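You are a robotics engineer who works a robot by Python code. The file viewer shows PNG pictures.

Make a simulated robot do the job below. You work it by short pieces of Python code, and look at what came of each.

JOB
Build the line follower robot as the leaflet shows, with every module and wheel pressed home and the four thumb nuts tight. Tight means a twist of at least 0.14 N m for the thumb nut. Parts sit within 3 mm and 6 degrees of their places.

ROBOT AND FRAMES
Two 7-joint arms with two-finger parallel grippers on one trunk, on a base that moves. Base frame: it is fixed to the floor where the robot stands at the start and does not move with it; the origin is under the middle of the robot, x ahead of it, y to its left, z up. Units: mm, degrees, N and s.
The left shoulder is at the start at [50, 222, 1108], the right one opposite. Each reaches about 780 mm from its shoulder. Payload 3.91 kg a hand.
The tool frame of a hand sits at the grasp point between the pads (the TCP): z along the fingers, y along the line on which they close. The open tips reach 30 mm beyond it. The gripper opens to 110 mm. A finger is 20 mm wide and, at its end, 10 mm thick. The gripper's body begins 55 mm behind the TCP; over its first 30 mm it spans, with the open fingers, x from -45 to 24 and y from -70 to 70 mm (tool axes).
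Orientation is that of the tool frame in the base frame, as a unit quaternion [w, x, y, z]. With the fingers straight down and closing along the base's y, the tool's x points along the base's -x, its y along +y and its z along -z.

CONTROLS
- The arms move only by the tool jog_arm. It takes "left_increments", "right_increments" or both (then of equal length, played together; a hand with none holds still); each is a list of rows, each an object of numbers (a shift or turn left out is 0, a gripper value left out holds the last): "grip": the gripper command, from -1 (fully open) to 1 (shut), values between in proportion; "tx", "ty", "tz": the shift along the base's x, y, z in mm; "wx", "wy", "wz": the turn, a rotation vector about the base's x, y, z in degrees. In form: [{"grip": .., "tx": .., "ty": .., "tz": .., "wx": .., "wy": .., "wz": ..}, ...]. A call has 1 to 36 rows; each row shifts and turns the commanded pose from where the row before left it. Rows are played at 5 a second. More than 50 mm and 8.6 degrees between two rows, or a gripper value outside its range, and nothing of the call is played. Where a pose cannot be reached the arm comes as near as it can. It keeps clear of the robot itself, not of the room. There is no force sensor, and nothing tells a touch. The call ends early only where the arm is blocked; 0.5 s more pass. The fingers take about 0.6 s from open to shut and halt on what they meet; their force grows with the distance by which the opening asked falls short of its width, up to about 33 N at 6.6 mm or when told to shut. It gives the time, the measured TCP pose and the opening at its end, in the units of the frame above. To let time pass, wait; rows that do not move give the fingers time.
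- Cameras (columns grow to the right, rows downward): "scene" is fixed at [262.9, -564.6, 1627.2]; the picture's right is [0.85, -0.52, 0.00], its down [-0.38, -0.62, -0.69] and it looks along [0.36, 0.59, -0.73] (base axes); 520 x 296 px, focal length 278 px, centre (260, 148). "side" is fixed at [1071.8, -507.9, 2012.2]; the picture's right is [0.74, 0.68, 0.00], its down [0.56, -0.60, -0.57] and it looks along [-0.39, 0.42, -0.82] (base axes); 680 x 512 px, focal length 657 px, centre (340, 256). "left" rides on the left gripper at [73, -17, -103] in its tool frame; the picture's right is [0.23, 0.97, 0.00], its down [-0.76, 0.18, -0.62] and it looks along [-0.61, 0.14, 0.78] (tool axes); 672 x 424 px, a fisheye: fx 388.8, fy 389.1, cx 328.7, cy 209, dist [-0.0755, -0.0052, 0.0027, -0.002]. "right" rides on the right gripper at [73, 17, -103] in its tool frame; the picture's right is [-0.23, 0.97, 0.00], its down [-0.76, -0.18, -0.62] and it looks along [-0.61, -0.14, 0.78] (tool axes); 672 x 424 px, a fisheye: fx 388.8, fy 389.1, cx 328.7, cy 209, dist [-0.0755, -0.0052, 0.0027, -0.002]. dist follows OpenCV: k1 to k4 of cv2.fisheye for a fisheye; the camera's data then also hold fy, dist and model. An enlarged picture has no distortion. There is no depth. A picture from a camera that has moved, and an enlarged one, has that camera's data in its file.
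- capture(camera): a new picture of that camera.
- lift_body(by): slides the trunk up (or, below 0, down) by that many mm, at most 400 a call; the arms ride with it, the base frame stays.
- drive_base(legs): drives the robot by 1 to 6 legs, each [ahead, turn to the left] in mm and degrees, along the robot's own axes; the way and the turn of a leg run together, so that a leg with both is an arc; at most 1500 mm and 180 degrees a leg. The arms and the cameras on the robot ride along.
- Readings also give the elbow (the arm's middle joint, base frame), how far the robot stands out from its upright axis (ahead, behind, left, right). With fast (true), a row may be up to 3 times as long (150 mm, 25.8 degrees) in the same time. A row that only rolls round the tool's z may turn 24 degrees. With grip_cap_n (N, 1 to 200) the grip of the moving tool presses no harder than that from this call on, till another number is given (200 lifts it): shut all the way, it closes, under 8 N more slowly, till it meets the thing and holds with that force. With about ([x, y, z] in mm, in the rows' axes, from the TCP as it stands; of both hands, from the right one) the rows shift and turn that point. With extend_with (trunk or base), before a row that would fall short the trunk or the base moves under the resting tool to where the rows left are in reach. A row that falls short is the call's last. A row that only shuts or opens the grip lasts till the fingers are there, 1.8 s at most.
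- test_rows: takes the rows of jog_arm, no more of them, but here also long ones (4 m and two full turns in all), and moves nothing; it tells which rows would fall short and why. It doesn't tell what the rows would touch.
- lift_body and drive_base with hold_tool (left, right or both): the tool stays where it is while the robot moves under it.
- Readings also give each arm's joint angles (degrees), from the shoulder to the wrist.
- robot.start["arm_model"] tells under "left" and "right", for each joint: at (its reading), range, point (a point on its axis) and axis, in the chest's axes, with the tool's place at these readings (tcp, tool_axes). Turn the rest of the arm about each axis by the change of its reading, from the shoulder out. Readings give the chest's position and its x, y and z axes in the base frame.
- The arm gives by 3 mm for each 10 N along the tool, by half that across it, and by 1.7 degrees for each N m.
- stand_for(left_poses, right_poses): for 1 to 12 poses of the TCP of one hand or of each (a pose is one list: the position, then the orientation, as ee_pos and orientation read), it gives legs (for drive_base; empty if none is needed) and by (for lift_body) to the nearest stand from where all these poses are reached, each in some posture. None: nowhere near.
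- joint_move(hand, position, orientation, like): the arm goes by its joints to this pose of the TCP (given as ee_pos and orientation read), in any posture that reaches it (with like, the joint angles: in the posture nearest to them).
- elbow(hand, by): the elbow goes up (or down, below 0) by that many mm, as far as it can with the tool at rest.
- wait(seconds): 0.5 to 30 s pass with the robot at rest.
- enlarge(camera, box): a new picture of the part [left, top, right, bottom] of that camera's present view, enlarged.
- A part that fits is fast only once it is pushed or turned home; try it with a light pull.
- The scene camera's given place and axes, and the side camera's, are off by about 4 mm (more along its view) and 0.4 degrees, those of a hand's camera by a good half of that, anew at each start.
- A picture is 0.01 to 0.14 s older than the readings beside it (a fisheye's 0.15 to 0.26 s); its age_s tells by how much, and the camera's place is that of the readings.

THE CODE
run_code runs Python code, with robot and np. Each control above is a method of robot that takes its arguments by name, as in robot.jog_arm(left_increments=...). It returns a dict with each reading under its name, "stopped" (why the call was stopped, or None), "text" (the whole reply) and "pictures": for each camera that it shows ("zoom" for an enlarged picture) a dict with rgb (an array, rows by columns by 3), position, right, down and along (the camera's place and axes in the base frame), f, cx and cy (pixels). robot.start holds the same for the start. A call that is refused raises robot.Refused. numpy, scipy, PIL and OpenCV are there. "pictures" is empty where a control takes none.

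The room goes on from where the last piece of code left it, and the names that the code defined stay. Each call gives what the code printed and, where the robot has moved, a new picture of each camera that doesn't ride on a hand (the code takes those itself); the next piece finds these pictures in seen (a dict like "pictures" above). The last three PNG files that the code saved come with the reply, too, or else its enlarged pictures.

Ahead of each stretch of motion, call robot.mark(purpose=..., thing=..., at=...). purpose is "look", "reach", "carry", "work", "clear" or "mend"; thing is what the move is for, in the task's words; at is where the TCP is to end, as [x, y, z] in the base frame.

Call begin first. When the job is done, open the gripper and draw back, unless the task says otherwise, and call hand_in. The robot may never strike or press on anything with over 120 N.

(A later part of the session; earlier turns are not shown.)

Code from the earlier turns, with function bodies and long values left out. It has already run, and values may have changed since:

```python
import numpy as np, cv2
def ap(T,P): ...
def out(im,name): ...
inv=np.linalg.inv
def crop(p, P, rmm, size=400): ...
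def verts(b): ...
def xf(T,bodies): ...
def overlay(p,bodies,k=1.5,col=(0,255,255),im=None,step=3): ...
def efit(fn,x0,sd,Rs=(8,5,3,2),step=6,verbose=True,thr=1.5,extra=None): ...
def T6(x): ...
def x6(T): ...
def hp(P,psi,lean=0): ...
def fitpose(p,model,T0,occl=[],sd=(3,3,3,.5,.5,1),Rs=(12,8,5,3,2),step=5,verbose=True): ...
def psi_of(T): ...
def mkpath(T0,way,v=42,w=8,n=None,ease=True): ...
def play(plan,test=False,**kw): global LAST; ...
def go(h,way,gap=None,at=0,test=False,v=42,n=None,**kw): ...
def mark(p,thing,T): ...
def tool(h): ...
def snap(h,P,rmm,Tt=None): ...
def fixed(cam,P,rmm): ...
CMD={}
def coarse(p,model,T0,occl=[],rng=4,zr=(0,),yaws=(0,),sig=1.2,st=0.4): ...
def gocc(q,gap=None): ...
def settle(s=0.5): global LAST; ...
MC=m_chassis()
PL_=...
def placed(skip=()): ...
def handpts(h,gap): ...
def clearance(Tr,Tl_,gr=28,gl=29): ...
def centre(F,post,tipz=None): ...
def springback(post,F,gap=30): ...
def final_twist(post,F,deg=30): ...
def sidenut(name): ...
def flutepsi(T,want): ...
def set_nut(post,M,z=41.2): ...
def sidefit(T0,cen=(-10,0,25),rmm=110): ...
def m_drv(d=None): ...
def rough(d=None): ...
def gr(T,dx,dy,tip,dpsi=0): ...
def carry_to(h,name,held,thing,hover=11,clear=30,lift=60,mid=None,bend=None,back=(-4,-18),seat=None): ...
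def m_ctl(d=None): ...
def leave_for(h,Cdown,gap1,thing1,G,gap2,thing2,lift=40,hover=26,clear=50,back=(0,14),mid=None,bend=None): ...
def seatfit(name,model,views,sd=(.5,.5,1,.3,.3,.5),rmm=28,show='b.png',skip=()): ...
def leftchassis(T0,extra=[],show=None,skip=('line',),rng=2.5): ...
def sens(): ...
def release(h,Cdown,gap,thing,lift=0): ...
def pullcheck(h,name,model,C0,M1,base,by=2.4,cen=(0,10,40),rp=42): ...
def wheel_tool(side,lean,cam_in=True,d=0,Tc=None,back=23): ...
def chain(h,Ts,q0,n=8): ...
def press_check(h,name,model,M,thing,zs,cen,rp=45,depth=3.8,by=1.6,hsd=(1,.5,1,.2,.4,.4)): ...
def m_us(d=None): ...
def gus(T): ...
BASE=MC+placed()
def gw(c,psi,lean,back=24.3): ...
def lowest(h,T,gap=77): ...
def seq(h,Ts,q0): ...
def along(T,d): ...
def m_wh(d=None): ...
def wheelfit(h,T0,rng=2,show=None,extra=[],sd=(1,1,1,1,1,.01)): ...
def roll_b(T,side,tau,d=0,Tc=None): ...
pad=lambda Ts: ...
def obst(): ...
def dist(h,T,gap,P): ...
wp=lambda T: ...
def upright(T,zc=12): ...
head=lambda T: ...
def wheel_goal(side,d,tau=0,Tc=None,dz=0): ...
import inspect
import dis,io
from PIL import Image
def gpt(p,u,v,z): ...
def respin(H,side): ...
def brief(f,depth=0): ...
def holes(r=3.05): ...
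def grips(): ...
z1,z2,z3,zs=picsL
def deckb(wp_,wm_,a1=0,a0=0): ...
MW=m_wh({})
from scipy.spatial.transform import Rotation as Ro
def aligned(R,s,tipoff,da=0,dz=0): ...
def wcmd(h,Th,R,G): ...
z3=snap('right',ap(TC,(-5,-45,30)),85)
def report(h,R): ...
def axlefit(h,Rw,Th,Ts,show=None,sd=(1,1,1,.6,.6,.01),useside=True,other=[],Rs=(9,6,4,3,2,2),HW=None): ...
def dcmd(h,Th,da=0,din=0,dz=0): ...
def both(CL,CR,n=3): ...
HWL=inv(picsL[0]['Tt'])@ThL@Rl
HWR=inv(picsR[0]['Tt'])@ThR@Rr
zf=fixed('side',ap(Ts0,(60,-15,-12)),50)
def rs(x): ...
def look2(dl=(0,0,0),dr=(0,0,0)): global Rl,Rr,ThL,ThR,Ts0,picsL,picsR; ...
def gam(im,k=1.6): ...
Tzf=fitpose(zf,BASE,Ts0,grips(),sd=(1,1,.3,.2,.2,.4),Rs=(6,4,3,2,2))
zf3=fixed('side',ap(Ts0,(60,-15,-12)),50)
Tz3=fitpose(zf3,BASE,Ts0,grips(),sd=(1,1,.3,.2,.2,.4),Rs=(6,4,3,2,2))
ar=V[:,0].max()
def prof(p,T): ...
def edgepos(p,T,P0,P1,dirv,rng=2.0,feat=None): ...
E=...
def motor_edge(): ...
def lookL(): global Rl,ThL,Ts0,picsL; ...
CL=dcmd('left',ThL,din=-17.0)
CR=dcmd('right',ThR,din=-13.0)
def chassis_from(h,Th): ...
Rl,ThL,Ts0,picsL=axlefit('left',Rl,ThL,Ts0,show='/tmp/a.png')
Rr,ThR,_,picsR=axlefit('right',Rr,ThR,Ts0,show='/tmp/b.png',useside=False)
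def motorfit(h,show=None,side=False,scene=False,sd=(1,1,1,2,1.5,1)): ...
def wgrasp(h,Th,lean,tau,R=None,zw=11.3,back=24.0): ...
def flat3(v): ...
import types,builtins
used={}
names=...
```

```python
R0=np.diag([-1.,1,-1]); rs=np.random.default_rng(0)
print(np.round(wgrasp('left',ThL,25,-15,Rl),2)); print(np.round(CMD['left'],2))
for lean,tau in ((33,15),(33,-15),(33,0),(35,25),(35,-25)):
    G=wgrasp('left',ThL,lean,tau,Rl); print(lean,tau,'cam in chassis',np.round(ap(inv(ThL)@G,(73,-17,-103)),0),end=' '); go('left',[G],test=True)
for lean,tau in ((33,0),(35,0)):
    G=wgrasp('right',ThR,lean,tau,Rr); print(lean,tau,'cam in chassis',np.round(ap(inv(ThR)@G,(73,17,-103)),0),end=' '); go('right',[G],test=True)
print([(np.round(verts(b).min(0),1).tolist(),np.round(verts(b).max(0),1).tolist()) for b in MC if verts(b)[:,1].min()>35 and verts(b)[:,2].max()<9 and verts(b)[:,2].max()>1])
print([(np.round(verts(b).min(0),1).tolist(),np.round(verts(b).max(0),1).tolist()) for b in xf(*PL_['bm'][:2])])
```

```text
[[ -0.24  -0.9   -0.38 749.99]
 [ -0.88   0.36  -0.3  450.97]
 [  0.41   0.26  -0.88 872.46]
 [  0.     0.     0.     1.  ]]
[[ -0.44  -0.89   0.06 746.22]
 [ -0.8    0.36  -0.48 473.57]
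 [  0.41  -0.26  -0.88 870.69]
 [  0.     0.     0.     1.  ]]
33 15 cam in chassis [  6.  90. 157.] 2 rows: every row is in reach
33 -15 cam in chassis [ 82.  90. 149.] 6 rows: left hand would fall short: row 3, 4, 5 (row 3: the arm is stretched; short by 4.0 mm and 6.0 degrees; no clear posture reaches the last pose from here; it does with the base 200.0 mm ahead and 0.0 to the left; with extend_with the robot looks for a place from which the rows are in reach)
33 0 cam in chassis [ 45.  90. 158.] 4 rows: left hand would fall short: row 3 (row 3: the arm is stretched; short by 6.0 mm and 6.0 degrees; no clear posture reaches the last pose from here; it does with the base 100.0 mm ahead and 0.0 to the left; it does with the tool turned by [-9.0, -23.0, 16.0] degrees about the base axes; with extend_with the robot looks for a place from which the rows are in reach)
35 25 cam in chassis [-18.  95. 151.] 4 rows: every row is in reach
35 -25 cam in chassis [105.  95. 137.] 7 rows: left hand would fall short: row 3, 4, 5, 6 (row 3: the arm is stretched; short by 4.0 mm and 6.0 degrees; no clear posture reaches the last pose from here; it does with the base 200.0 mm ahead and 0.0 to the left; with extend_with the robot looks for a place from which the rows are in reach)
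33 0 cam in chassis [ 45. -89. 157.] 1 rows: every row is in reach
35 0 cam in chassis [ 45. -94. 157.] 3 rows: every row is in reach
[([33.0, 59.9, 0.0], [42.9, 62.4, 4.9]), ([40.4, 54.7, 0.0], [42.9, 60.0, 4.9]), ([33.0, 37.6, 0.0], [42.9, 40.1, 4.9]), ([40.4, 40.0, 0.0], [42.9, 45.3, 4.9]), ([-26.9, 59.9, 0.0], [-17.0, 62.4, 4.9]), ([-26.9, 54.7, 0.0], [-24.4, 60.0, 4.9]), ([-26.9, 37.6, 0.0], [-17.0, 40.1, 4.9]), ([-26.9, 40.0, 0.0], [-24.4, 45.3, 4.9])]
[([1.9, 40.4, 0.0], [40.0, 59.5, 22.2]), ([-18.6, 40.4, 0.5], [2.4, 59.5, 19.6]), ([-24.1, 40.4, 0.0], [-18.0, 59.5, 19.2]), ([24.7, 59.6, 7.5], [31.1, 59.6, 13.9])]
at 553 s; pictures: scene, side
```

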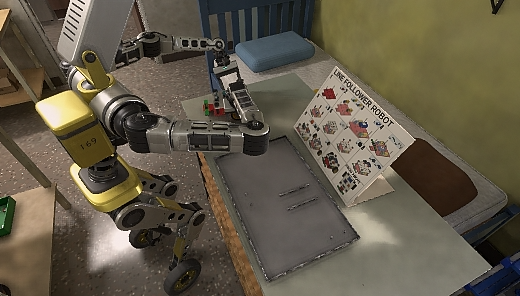

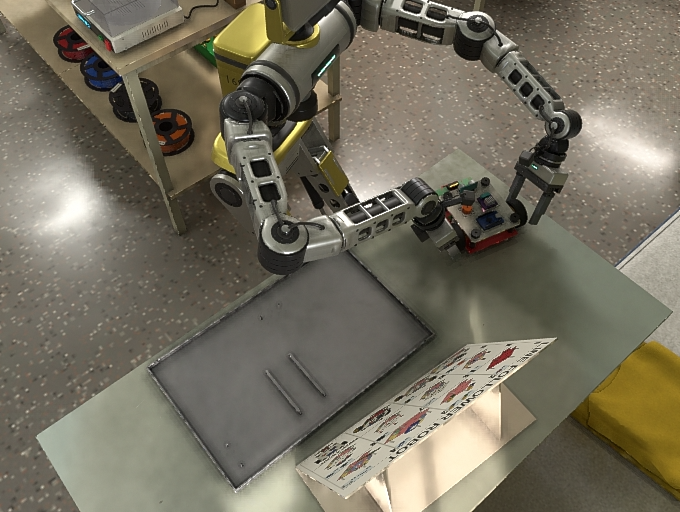

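```python
def mfit(nm,pics,Th,Wl,sd=(1,1,1,2,1.5,1),show=None):
    oc=gocc(pics[0]); B0=MC+placed(['line',nm]); Rm0,Mm=PL_[nm][:2]
    Th=coarse(pics[0],B0,Th,oc,4,(-1,0,1))
    x=efit(lambda x:[(p,xf(Th@T6(x),B0)+oc+Wl) for p in pics],np.zeros(6),[2,2,2,.5,.5,.5],Rs=(12,8,5,3,2),step=3,verbose=False); Th=Th@T6(x)
    def fn(x): return [(p,xf(Th@T6(x[6:12]),B0+xf(Rm0@T6(x[:6]),Mm))+oc+Wl) for p in pics]
    x=efit(fn,np.zeros(12),list(sd)+[1,1,1,.3,.3,.3],Rs=(8,5,3,2,2),step=3,verbose=True)
    print(nm,'shift',np.round(x[:6],2),'chassis',x6(Th@T6(x[6:])))
    if show: out(np.hstack([overlay(p,B,k=1.7) for p,B in fn(x)[:2]]),show)
Told=T6(np.array([681.46,375.24,839.88,0.28,0.07,-22.03]))
print(z1['h'],z2['h'],z3['h'],x6(Told))
mfit('bm',[z1,z2],Told,xf(z1['Tt']@HWL,MW),show='/tmp/a.png')
mfit('bm',[z1,z2],Told,xf(z1['Tt']@HWL,MW),sd=(1,1,.01,.01,.01,1))
mfit('bm',list(picsL[:2]),ThL,xf(ThL@Rl,MW))
mfit('bm',list(picsL[:2]),ThL,xf(ThL@Rl,MW),sd=(1,1,.01,.01,.01,1))
mfit('gm',[z3],T6(np.array([681.9,376.5,840.5,.2,0,-21.97])),xf(z3['Tt']@HWR,MW),sd=(1,1,.01,.01,.01,1),show='/tmp/b.png')
mfit('gm',[picsR[2]],ThR,xf(ThR@Rr,MW),sd=(1,1,.01,.01,.01,1))
mfit('gm',list(picsR[:2]),ThR,xf(ThR@Rr,MW),sd=(1,1,.01,.01,.01,1))
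```

```text
left left right [681.46 375.24 839.88   0.28   0.07 -22.03]
  fit [(2269, 2561, 0.25), (2067, 2189, 0.19)] sd [0.06 0.06 0.27 0.06 0.38 0.1  0.04 0.02 0.1  0.02 0.08 0.02]
bm shift [-0.02  0.21  0.49  0.58  0.63 -0.23] chassis [681.38 375.22 839.5    0.41   0.1  -22.05]
  fit [(2262, 2567, 0.26), (1951, 2189, 0.22)] sd [0.04 0.02 0.01 0.01 0.01 0.06 0.03 0.02 0.09 0.02 0.08 0.02]
bm shift [ 0.08  0.08  0.   -0.   -0.   -0.15] chassis [681.38 375.22 839.51   0.4    0.1  -22.05]
  fit [(1956, 2290, 0.34), (1387, 1633, 0.24)] sd [0.07 0.05 0.26 0.07 0.45 0.11 0.04 0.02 0.09 0.03 0.08 0.03]
bm shift [ 0.25  0.36  1.09  0.14  0.04 -0.05] chassis [684.74 379.12 839.11   0.36   0.1  -21.92]
  fit [(1930, 2279, 0.39), (1364, 1612, 0.3)] sd [0.07 0.02 0.01 0.01 0.01 0.05 0.04 0.02 0.09 0.02 0.08 0.03]
bm shift [ 0.2   0.09  0.    0.    0.   -0.13] chassis [684.76 379.15 839.07   0.4    0.08 -21.91]
  fit [(2952, 3268, 0.47)] sd [0.31 0.13 0.01 0.01 0.01 0.36 0.07 0.06 0.08 0.08 0.06 0.04]
gm shift [ 0.13  0.15 -0.   -0.   -0.    0.06] chassis [681.81 376.35 840.37  -0.03   0.03 -22.  ]
  fit [(3130, 3494, 0.49)] sd [0.29 0.1  0.01 0.01 0.01 0.3  0.05 0.06 0.06 0.07 0.05 0.03]
gm shift [-0.03 -0.13 -0.   -0.   -0.    0.54] chassis [683.58 379.86 839.63  -0.04   0.03 -21.83]
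  fit [(2002, 2326, 0.33), (1226, 1482, 0.21)] sd [0.05 0.02 0.01 0.01 0.01 0.1  0.03 0.02 0.08 0.02 0.05 0.02]
gm shift [-0.34 -0.37 -0.   -0.   -0.    0.2 ] chassis [683.7  380.1  840.02   0.38  -0.06 -21.78]
at 553 s; pictures: a.png, b.png
```

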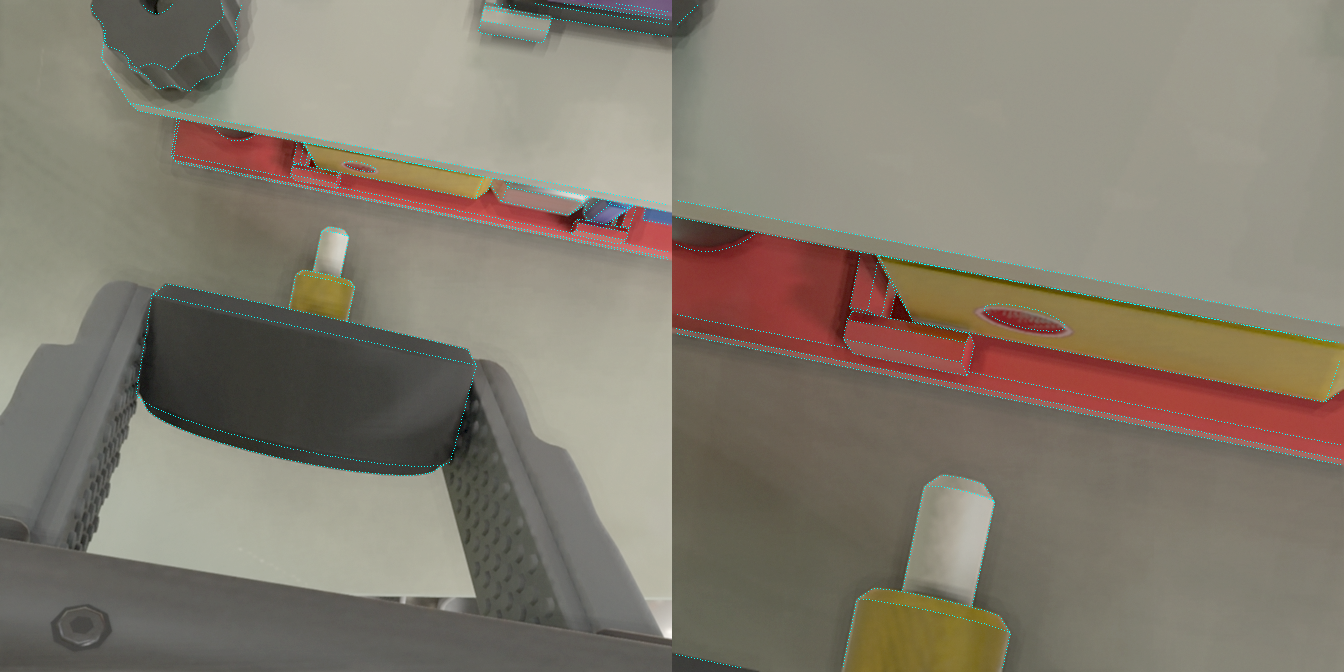

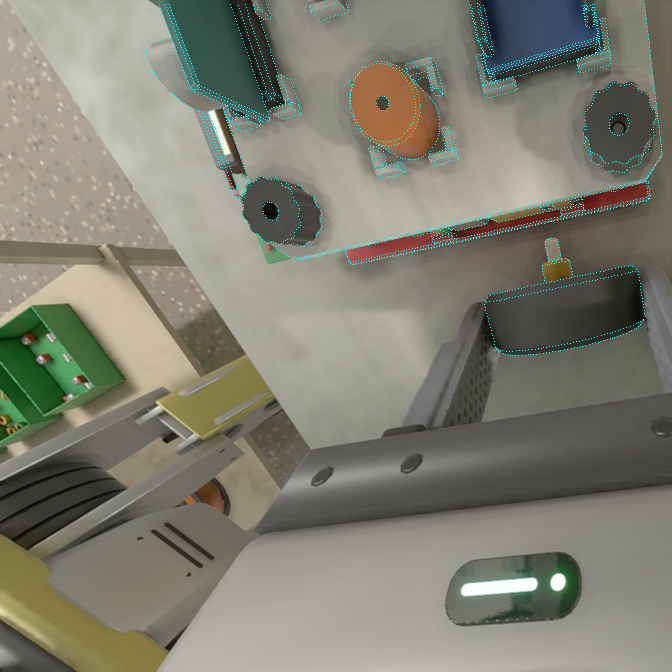

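```python
def tocmd(h,G):
    Tt=tool(h); C=CMD[h].copy(); C[:3,3]+=G[:3,3]-Tt[:3,3]; C[:3,:3]=G[:3,:3]@Tt[:3,:3].T@C[:3,:3]; return C
GL=wgrasp('left',ThL,33,15,Rl); GR=wgrasp('right',ThR,33,0,Rr)
for h,G,Th in (('left',GL,ThL),('right',GR,ThR)):
    P=ap(inv(Th)@G,handpts(76)); k=P[:,2]<40; print(h,'min |b| of the hand below deck level',np.abs(P[k,1]).min().round(1),'lowest',P[:,2].min().round(1))
CL=tocmd('left',GL); CR=tocmd('right',GR); print(np.round(CL[:3,3],1),np.round(CR[:3,3],1),clearance(CR,CL,76,76))
mark('mend','motor',CR)
both(CL,CR,n=4)
ThL=chassis_from('left',ThL); ThR=chassis_from('right',ThR)
Rl,ThL,Ts0,picsL=axlefit('left',Rl,ThL,Ts0,show='/tmp/a.png')
Rr,ThR,_,picsR=axlefit('right',Rr,ThR,Ts0,show='/tmp/b.png',useside=False)
```

```text
Traceback (most recent call last):
  File "code256", line 6, in <module>
    P=ap(inv(Th)@G,handpts(76)); k=P[:,2]<40; print(h,'min |b| of the hand below deck level',np.abs(P[k,1]).min().round(1),'lowest',P[:,2].min().round(1))
                   ~~~~~~~^^^^
TypeError: handpts() missing 1 required positional argument: 'gap'
at 553 s; pictures: none, as the robot has not moved
```

```python
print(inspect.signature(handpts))
for h,G,Th in (('left',GL,ThL),('right',GR,ThR)):
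    P=ap(inv(Th)@G,handpts(h,76)); k=P[:,2]<40; mb=np.abs(P[k,1]).min(); print(h,'min |b| of the hand below deck level',mb.round(1),'lowest',P[:,2].min().round(1)); assert mb>65
CL=tocmd('left',GL); CR=tocmd('right',GR); print(np.round(CL[:3,3],1),np.round(CR[:3,3],1),clearance(CR,CL,76,76))
mark('mend','motor',CR)
both(CL,CR,n=4)
ThL=chassis_from('left',ThL); ThR=chassis_from('right',ThR)
Rl,ThL,Ts0,picsL=axlefit('left',Rl,ThL,Ts0,show='/tmp/a.png')
Rr,ThR,_,picsR=axlefit('right',Rr,ThR,Ts0,show='/tmp/b.png',useside=False)
```

```text
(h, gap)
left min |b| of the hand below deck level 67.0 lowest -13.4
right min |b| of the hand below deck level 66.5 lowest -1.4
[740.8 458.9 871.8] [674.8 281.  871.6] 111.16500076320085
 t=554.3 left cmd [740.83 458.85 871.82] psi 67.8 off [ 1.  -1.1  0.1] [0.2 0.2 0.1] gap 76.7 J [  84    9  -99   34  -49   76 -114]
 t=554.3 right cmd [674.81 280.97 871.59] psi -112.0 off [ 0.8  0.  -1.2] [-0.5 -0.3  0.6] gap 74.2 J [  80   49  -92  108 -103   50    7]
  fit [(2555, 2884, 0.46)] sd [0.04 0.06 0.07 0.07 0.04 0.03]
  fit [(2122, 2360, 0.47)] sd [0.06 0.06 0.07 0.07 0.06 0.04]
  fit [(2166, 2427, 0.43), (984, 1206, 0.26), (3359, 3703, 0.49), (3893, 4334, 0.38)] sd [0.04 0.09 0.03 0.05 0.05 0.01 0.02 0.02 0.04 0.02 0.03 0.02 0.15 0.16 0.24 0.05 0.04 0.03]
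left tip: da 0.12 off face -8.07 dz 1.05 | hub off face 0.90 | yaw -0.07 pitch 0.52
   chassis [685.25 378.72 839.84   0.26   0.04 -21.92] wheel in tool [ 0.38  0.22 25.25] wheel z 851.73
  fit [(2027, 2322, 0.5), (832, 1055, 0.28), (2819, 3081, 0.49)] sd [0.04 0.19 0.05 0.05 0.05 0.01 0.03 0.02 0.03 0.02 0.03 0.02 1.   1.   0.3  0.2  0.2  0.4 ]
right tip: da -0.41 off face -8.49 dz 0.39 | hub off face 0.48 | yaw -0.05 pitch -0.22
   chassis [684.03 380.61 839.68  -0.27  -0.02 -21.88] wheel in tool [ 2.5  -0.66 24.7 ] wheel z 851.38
at 555 s; pictures: scene, side, a.png, b.png
```

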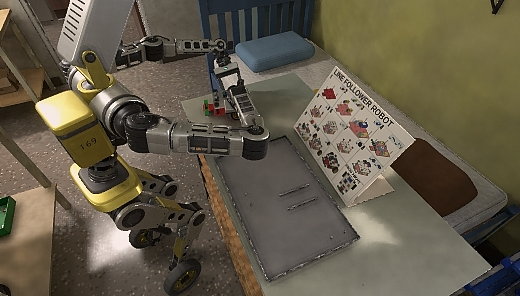

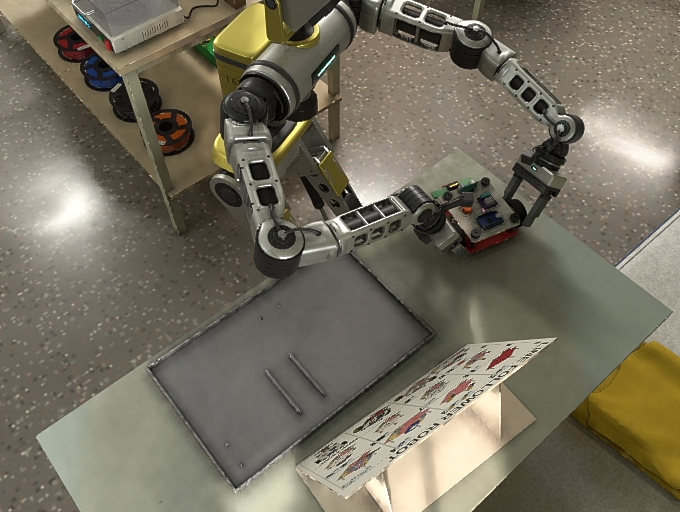

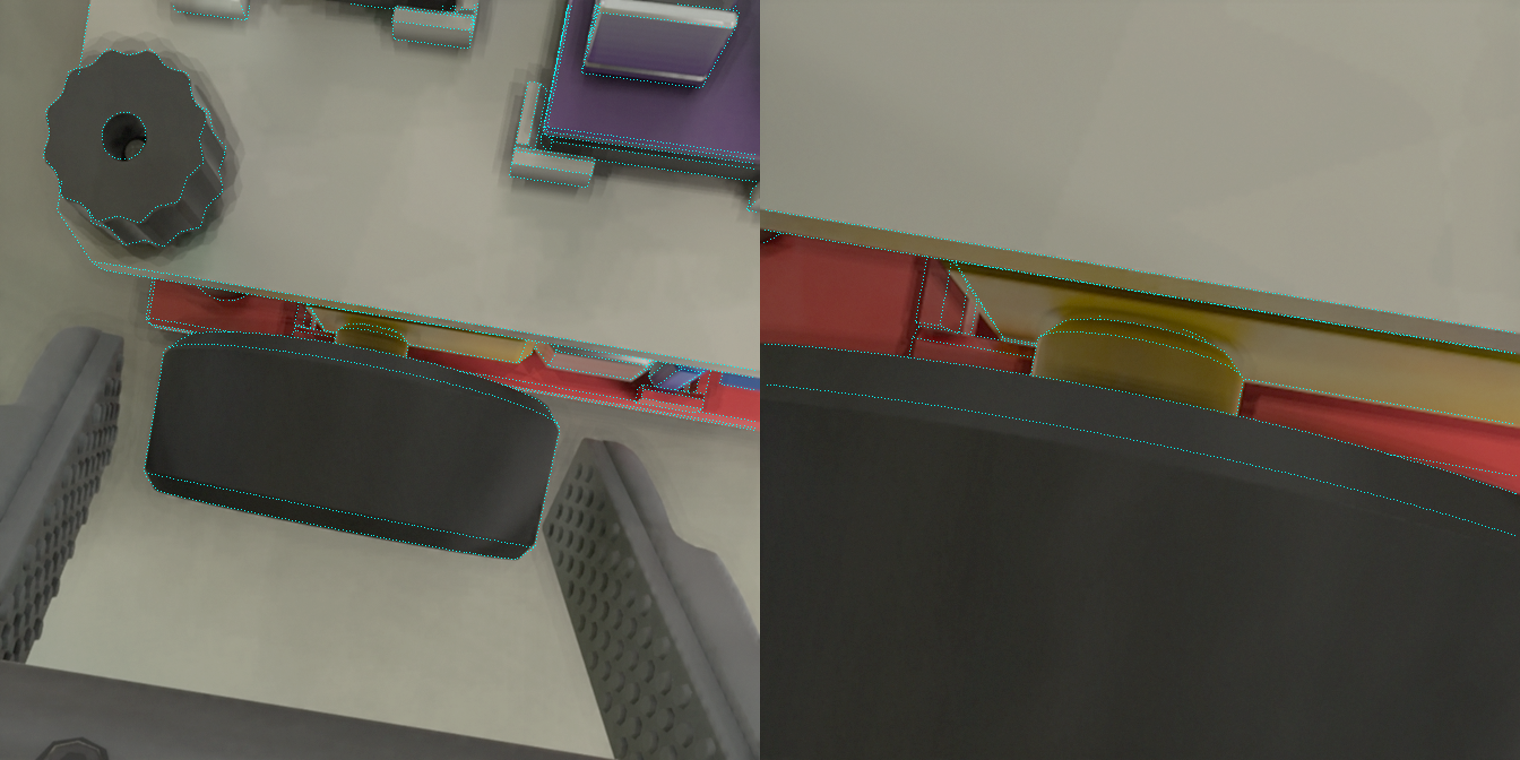

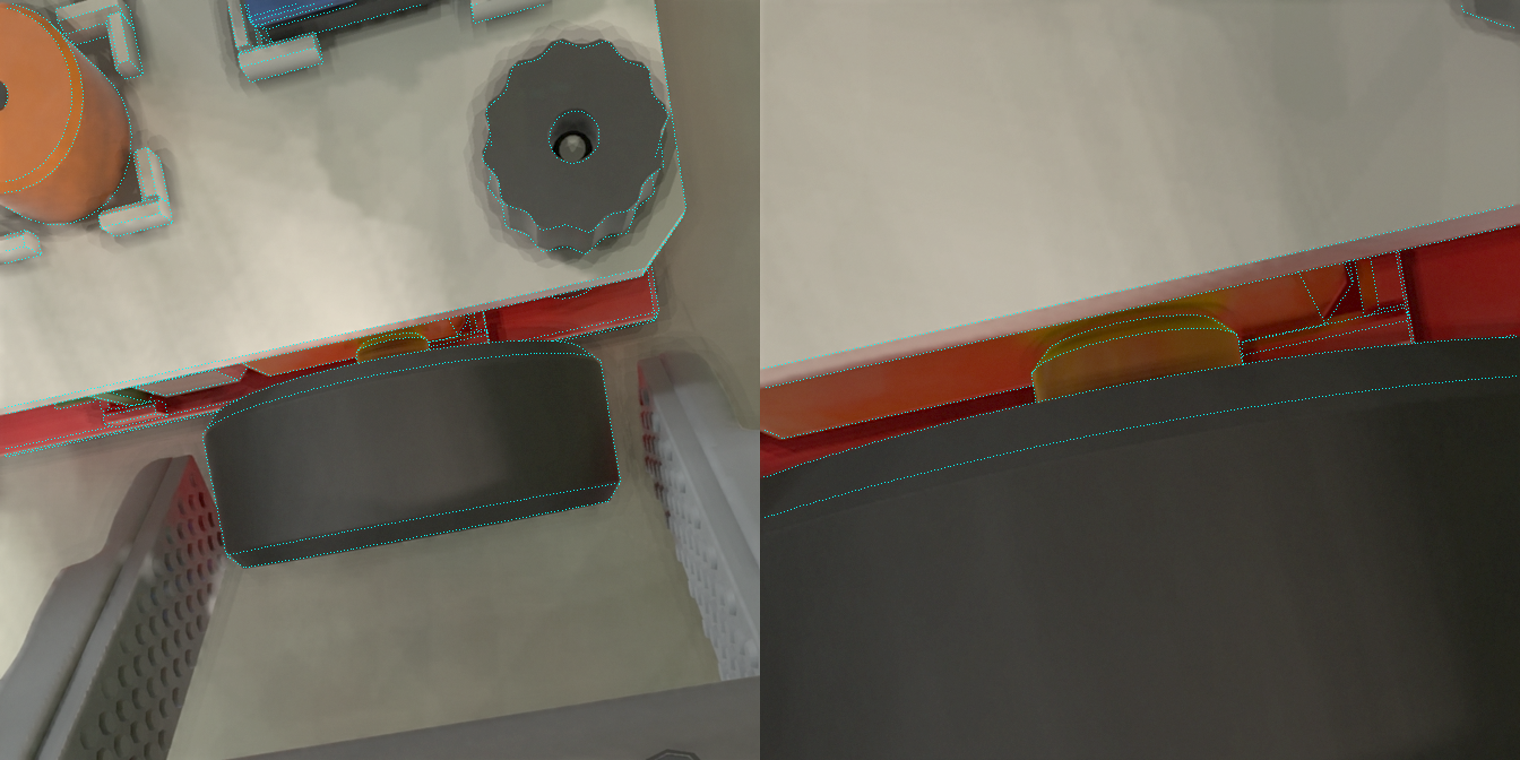

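```python
def state(h,side=None,show=None):
    global Rl,ThL,Ts0,picsL,Rr,ThR,picsR
    if h=='left':
        ThL=chassis_from('left',ThL); Rl,ThL,Ts0,picsL=axlefit('left',Rl if side is None else side(ThL),ThL,Ts0,show=show)
        return motorfit('left',sd=(1,1,2,1,1,1))
    ThR=chassis_from('right',ThR); Rr,ThR,_,picsR=axlefit('right',Rr if side is None else side(ThR),ThR,Ts0,show=show,useside=False)
    return motorfit('right',sd=(1,1,2,1,1,1))
motorfit('left',sd=(1,1,2,1,1,1)); motorfit('right',sd=(1,1,2,1,1,1))
HWR=inv(picsR[0]['Tt'])@ThR@Rr; HWR[1,3]+=0.5
C0=CMD['right'].copy(); CR=dcmd('right',ThR,dz=2.6)
mark('mend','motor',CR)
play({'right':([C0]*7+mkpath(C0,[CR],n=3),{0:0})},grip_cap_n=8); settle()
state('right',lambda Th:inv(Th)@tool('right')@HWR,'/tmp/b.png'); z5,T5=motor_edge()
```

```text
bm shift [ 0.24  0.39  0.83  0.31  0.05 -0.56] sd [0.03 0.03 0.13 0.05 0.14 0.04]
left tip: da 0.18 off face -8.15 dz 0.88 | hub off face 0.82 | yaw -0.07 pitch 0.63
left tip: da -0.08 off face -8.29 dz 0.07 | hub off face 0.68 | yaw 0.49 pitch 0.94
gm shift [ 0.13 -0.62  0.62 -2.06 -2.9   0.1 ] sd [0.07 0.03 0.18 0.08 0.22 0.05]
right tip: da -0.49 off face -8.30 dz 0.26 | hub off face 0.66 | yaw -0.02 pitch -0.61
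right tip: da -0.13 off face -8.53 dz -1.38 | hub off face 0.43 | yaw 0.11 pitch 1.45
 t=558.0 right cmd [674.81 280.97 874.19] psi -112.0 off [ 0.3  2.  -0.8] [-0.7 -0.2  0.4] gap 64.2 J [  80   49  -92  108 -103   51    7]
  fit [(2171, 2404, 0.45)] sd [0.06 0.06 0.06 0.07 0.06 0.03]
  fit [(2014, 2341, 0.44), (749, 963, 0.26), (2799, 3074, 0.44)] sd [0.04 0.17 0.04 0.06 0.05 0.01 0.03 0.02 0.03 0.03 0.03 0.02 1.   1.   0.3  0.2  0.2  0.4 ]
right tip: da -0.32 off face -8.92 dz 3.51 | hub off face 0.04 | yaw -0.35 pitch -0.55
   chassis [684.74 381.63 840.17   0.11  -0.1  -21.84] wheel in tool [ 3.07 -0.08 24.33] wheel z 854.62
gm shift [ 0.33 -0.21  0.33  0.21  0.66 -0.12] sd [0.06 0.03 0.16 0.08 0.22 0.05]
right tip: da -0.42 off face -9.18 dz 3.07 | hub off face -0.21 | yaw -0.24 pitch -0.26
right tip: da -0.91 off face -9.48 dz 2.96 | hub off face -0.51 | yaw -0.35 pitch -0.47
[685.95 380.75 840.2   -0.07  -0.48 -21.72] {'motor bottom': -0.33, 'plate rear low': 1.04, 'plate rear low2': 0.95, 'deck rear low': 0.42}
at 558 s; pictures: scene, side, b.png
```

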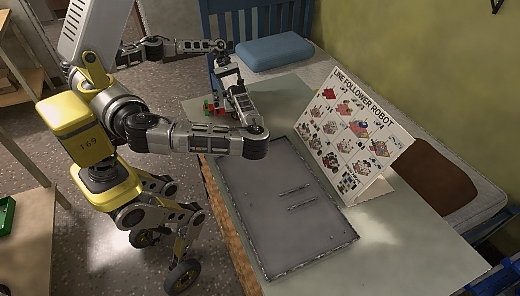

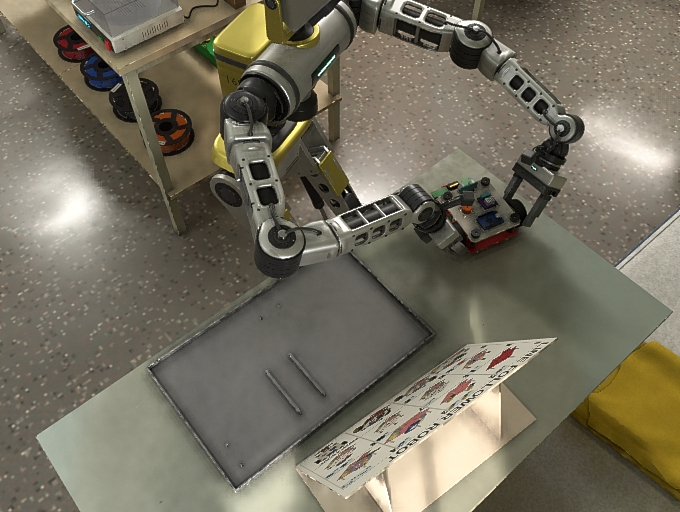

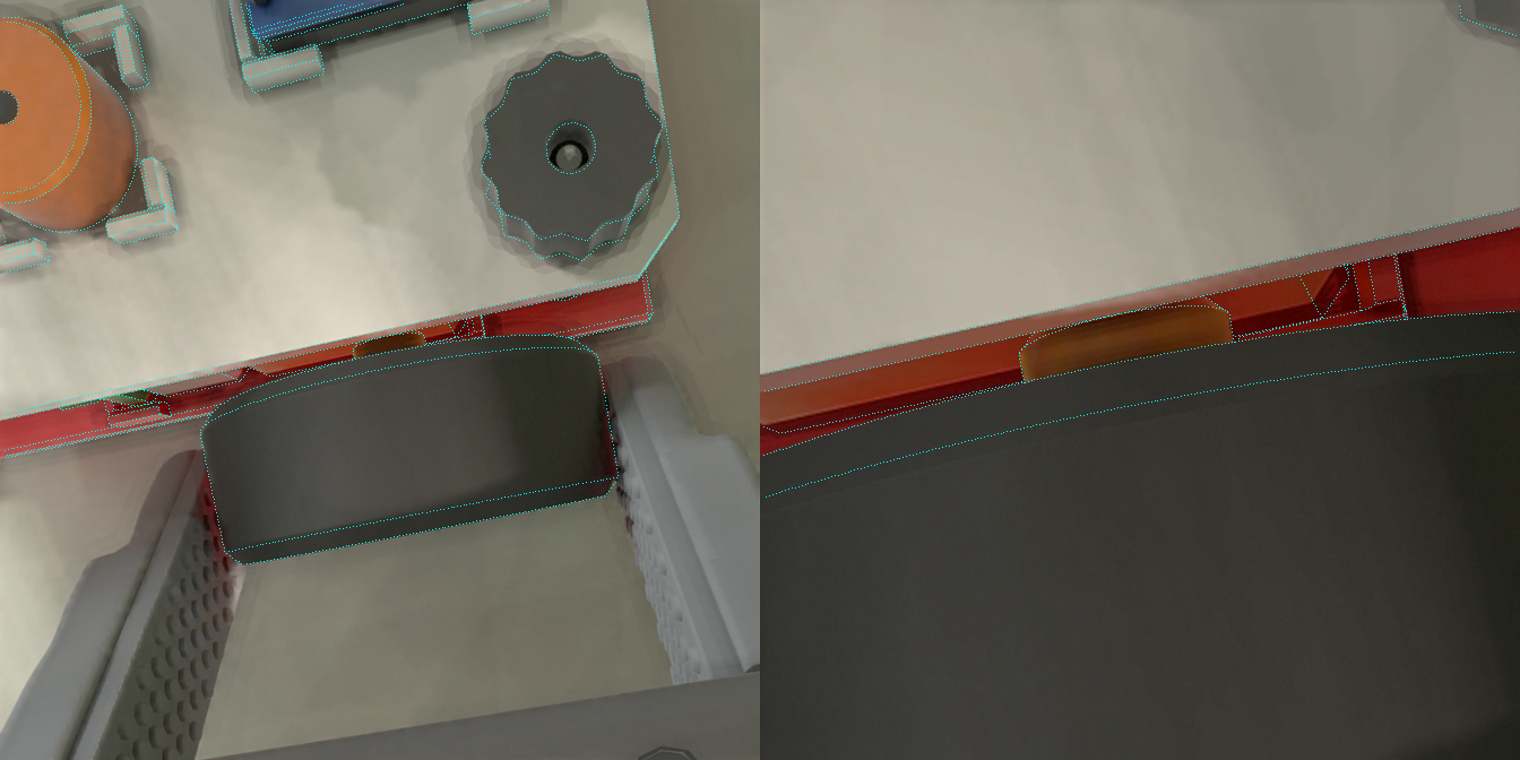

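```python
def motorfit(h,show=None,side=False,sd=(1,1,1,1,1,1),x0=(0,0,0,0,0,0),Rs=(10,7,5,3,2,2)):
    s=1 if h=='left' else -1; nm='bm' if s>0 else 'gm'; Th=ThL if s>0 else ThR; Rw=Rl if s>0 else Rr
    Tt=tool(h); zz=[snap(h,ap(Th,(a_,s*60,10)),r_,Tt) for a_,r_ in ((30,18),(5,18),(-18,18))]+[snap(h,ap(Th,(5,s*45,30)),75,Tt)]
    oc=gocc(zz[0]); og=grips(); B0=MC+placed(['line',nm]); Rm0,Mm=PL_[nm][:2]
    ex=[fixed('side',ap(Ts0,(25,s*45,15)),55)] if side else []
    def fn(x):
        B=B0+xf(Rm0@T6(x[:6]),Mm)+xf(Rw@T6(x[6:12]),MW)
        return [(p,xf(Th@T6(x[12:18]),B)+oc) for p in zz]+[(p,xf(Ts0@T6(x[18:24]),B)+og) for p in ex]
    xi=np.zeros(18+6*len(ex)); xi[:6]=x0
    x=efit(fn,xi,list(sd)+[.5,.5,.5,.6,.6,.01]+[1,1,1,.3,.3,.3]+[1,1,.3,.2,.2,.4]*len(ex),Rs=Rs,step=3,verbose=False)
    Rm=Rm0@T6(x[:6]); W=Rw@T6(x[6:12])
    print(nm,'shift',np.round(x[:6],2),'sd',np.round(efit.sd[:6],2)); report('left' if s>0 else 'right',Rm0@inv(Rm)@W)
    if show:
        V=fn(x); rs_=lambda im:np.array(Image.fromarray(im).resize((600,600)))
        out(np.vstack([np.hstack([rs_(overlay(p,B,k=1.8)) for p,B in V[:3]])[150:450]]+[np.hstack([rs_(gam(p['rgb'],1.8)) for p,B in V[:3]])[150:450]]),show)
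    return Rm,W
motorfit('right','/tmp/b.png',x0=(-.2,0,3,0,0,0))
zA=fixed('side',ap(Ts0,(35,-55,12)),30); zC=fixed('scene',ap(Ts0,(-15,-55,12)),45)
Bm=MC+placed(['line','gm'])+xf(PL_['gm'][0]@T6(np.array([-.2,0,3,0,0,0])),PL_['gm'][1])+xf(Rr,MW)
out(np.hstack([overlay(crop(zA,ap(Ts0,(35,-55,12)),25,700),xf(Ts0,Bm)+grips(),k=1.8),overlay(crop(zC,ap(Ts0,(-15,-55,12)),40,700),xf(Ts0,Bm)+grips(),k=1.8)]),'/tmp/a.png')
```

```text
gm shift [-0.33  0.5   1.11  0.34 -0.76  0.68] sd [0.09 0.06 0.26 0.28 0.43 0.07]
right tip: da 0.06 off face -8.50 dz 1.66 | hub off face 0.47 | yaw 0.43 pitch -0.65
at 558 s; pictures: b.png, a.png
```

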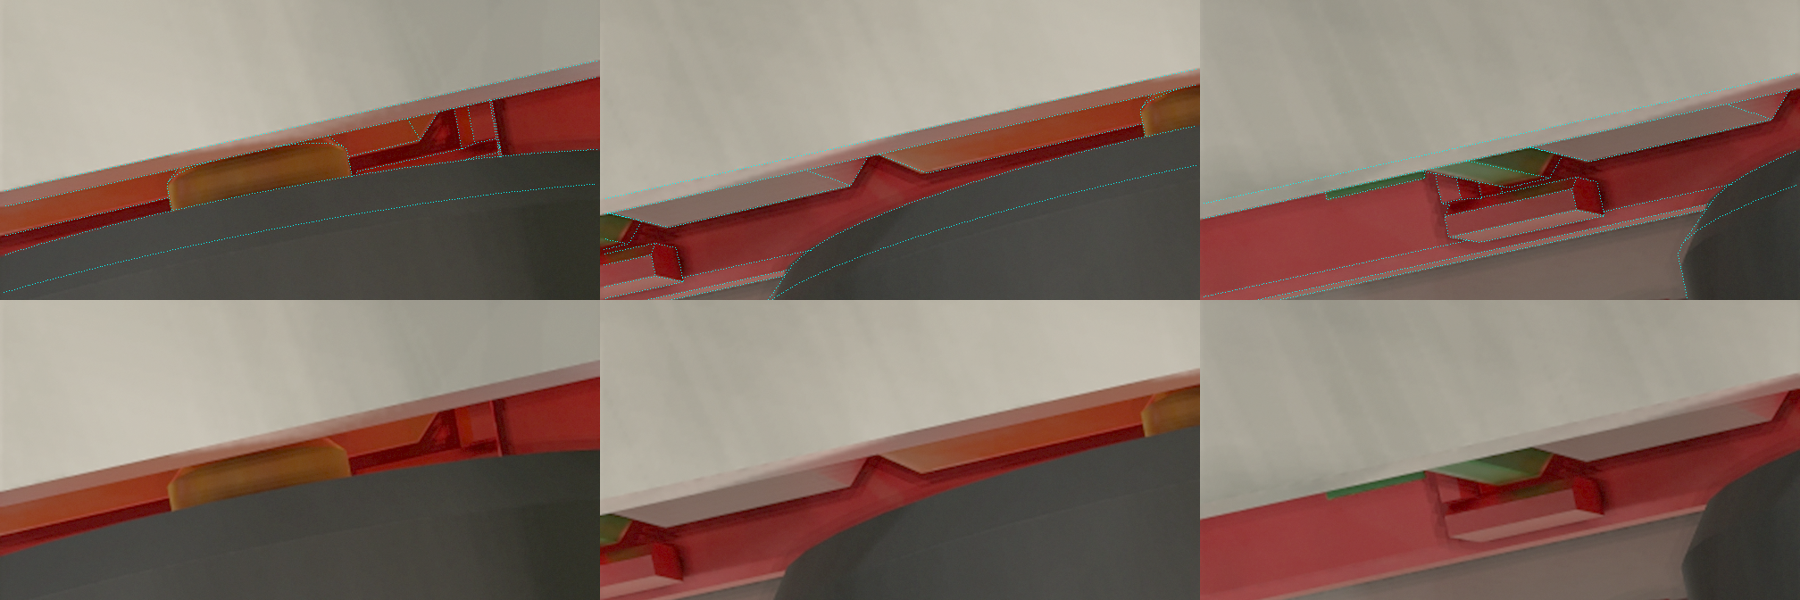

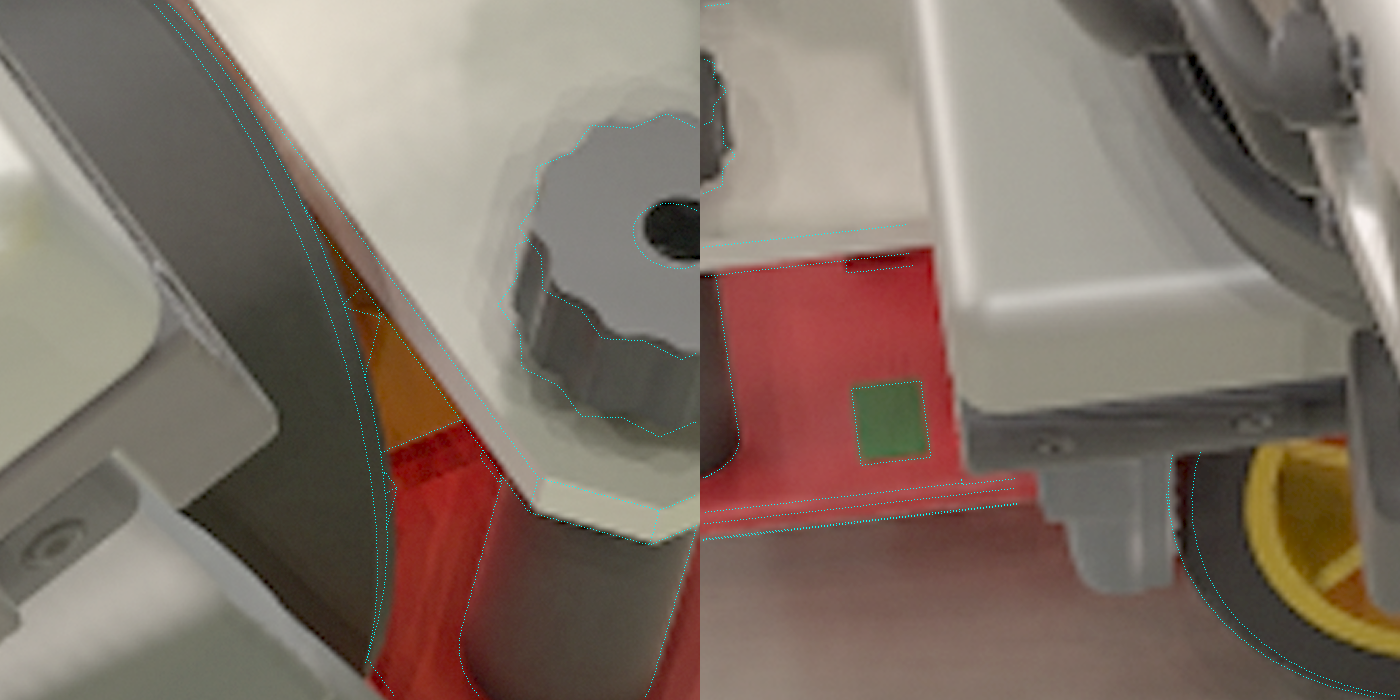

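```python
def motor_edge(z0=0):
    global Ts0
    Ts0,_=sidefit(Ts0)
    z=fixed('side',ap(Ts0,(60,-15,-12)),50); T=fitpose(z,BASE,Ts0,grips(),sd=(1,1,.3,.2,.2,.4),Rs=(6,4,3,2,2),verbose=False)
    r={k:edgepos(z,T,*v)[0] for k,v in E.items()}
    r['motor bottom']=round(edgepos(z,T,[ar,-50,2.2+1.5],[ar,-47.5,2.2+1.5],[0,0,1],rng=3.0,feat=lambda o:100*o[:,1]/(o[:,0]+5))[0]+1.5,2)
    print(r); return z,T
for p_,T_ in ((zf,Tzf),(zf3,Tz3)): print('earlier',edgepos(p_,T_,[ar,-50,3.7],[ar,-47.5,3.7],[0,0,1],rng=3.0,feat=lambda o:100*o[:,1]/(o[:,0]+5))[0]+1.5)
z5,T5=motor_edge()
HWR=inv(picsR[0]['Tt'])@ThR@Rr
C0=CMD['right'].copy(); CR=dcmd('right',ThR,dz=-3.8)
mark('mend','motor',CR)
play({'right':([C0]*2+mkpath(C0,[CR],n=4),{0:0})},grip_cap_n=200); settle()
def stateR(x0=(0,0,0,0,0,0),held=True):
    global Rr,ThR,picsR
    ThR=chassis_from('right',ThR); Rr,ThR,_,picsR=axlefit('right',inv(ThR)@tool('right')@HWR if held else Rr,ThR,Ts0,useside=False)
    motorfit('right','/tmp/b.png',x0=x0,sd=(1,1,.01,.5,.01,1)); return motor_edge()
z5,T5=stateR()
```

```text
earlier -0.07000000000000006
earlier 0.24
  fit [(2598, 2801, 0.37)] sd [0.13 0.13 0.19 0.08 0.05 0.05]
side [685.91 381.03 840.32   0.1   -0.45 -21.83]
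{'motor bottom': 3.32, 'plate rear low': 1.04, 'plate rear low2': 0.97, 'deck rear low': 0.43}
 t=559.7 right cmd [674.81 280.97 870.39] psi -112.0 off [1.7 1.  0.4] [ 0.  -0.6  0.4] gap 63.0 J [  79   49  -92  108 -104   50    7]
  fit [(2169, 2420, 0.42)] sd [0.06 0.06 0.06 0.07 0.06 0.04]
  fit [(1964, 2301, 0.37), (800, 1039, 0.24), (2824, 3080, 0.47)] sd [0.05 0.17 0.04 0.05 0.05 0.01 0.03 0.02 0.03 0.03 0.03 0.02 1.   1.   0.3  0.2  0.2  0.4 ]
right tip: da -0.31 off face -8.45 dz 2.31 | hub off face 0.52 | yaw -0.26 pitch -0.12
   chassis [685.28 381.28 840.1    0.2   -0.14 -21.72] wheel in tool [ 3.12 -0.08 24.02] wheel z 853.02
gm shift [-0.65  0.34  0.    0.12 -0.    0.34] sd [0.02 0.01 0.01 0.06 0.01 0.03]
right tip: da 0.18 off face -8.25 dz 1.37 | hub off face 0.72 | yaw 0.14 pitch -0.16
  fit [(2645, 2858, 0.39)] sd [0.13 0.13 0.19 0.08 0.05 0.04]
side [685.92 381.18 840.33   0.11  -0.43 -21.78]
{'motor bottom': 1.67, 'plate rear low': 1.0, 'plate rear low2': 0.95, 'deck rear low': 0.43}
at 560 s; pictures: scene, side, b.png
```

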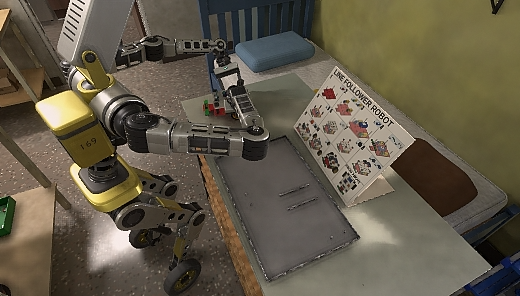

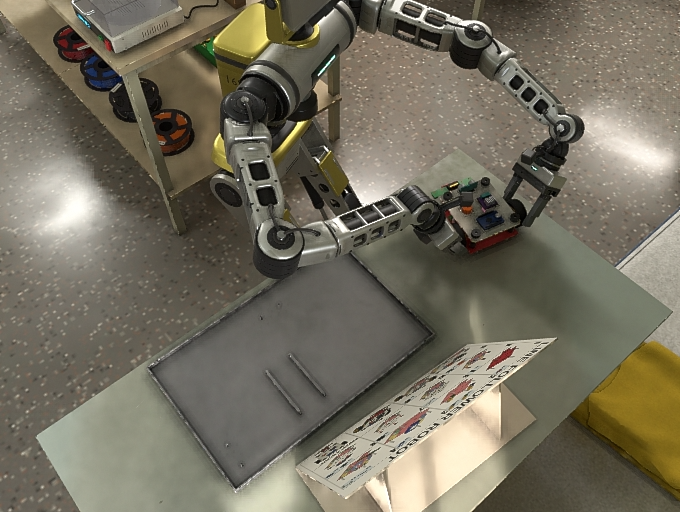

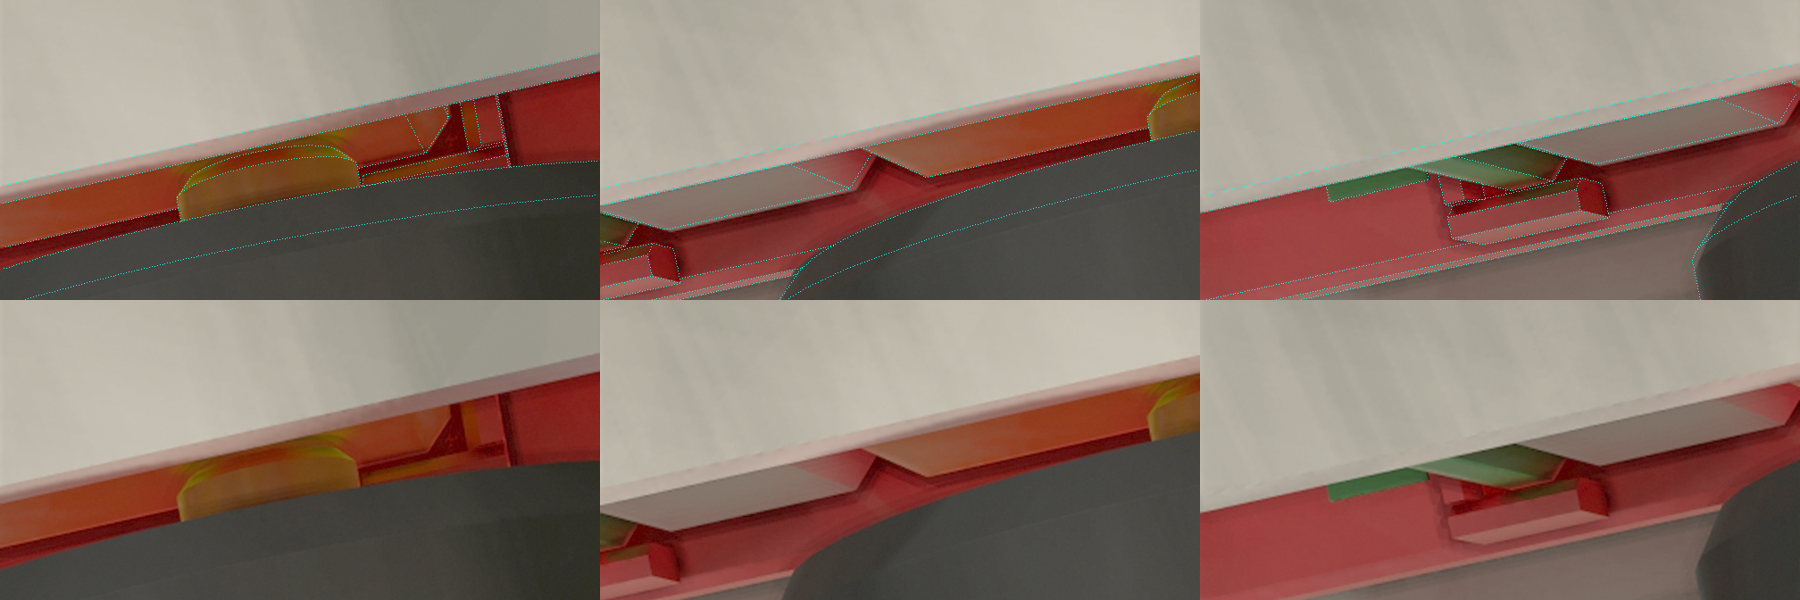

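```python
CR=dcmd('right',ThR,dz=-1.6)
mark('mend','motor',CR)
go('right',[CR],n=2); settle()
z5,T5=stateR()
```

```text
t=560.7 right cmd [674.81 280.97 868.79] psi -112.0 off [1.6 0.9 1.5] [-0.  -0.5  0.5] gap 63.0 J [  79   49  -92  108 -104   50    7]
  fit [(2148, 2393, 0.43)] sd [0.06 0.06 0.06 0.07 0.06 0.04]
  fit [(1980, 2307, 0.36), (792, 1045, 0.2), (2803, 3075, 0.44)] sd [0.05 0.17 0.04 0.05 0.05 0.01 0.03 0.02 0.03 0.03 0.03 0.02 1.   1.   0.3  0.2  0.2  0.4 ]
right tip: da -0.28 off face -8.59 dz 2.05 | hub off face 0.38 | yaw -0.29 pitch -0.04
   chassis [685.25 381.25 839.97   0.12  -0.1  -21.73] wheel in tool [ 3.19 -0.09 23.92] wheel z 852.69
gm shift [-0.46  0.43  0.    0.39 -0.    0.37] sd [0.02 0.01 0.01 0.06 0.01 0.03]
right tip: da 0.03 off face -8.35 dz 0.99 | hub off face 0.62 | yaw 0.13 pitch -0.37
  fit [(2625, 2849, 0.38)] sd [0.13 0.13 0.19 0.08 0.05 0.04]
side [685.92 381.17 840.34   0.1   -0.44 -21.78]
{'motor bottom': 1.27, 'plate rear low': 1.0, 'plate rear low2': 0.94, 'deck rear low': 0.43}
at 561 s; pictures: scene, side, b.png
```

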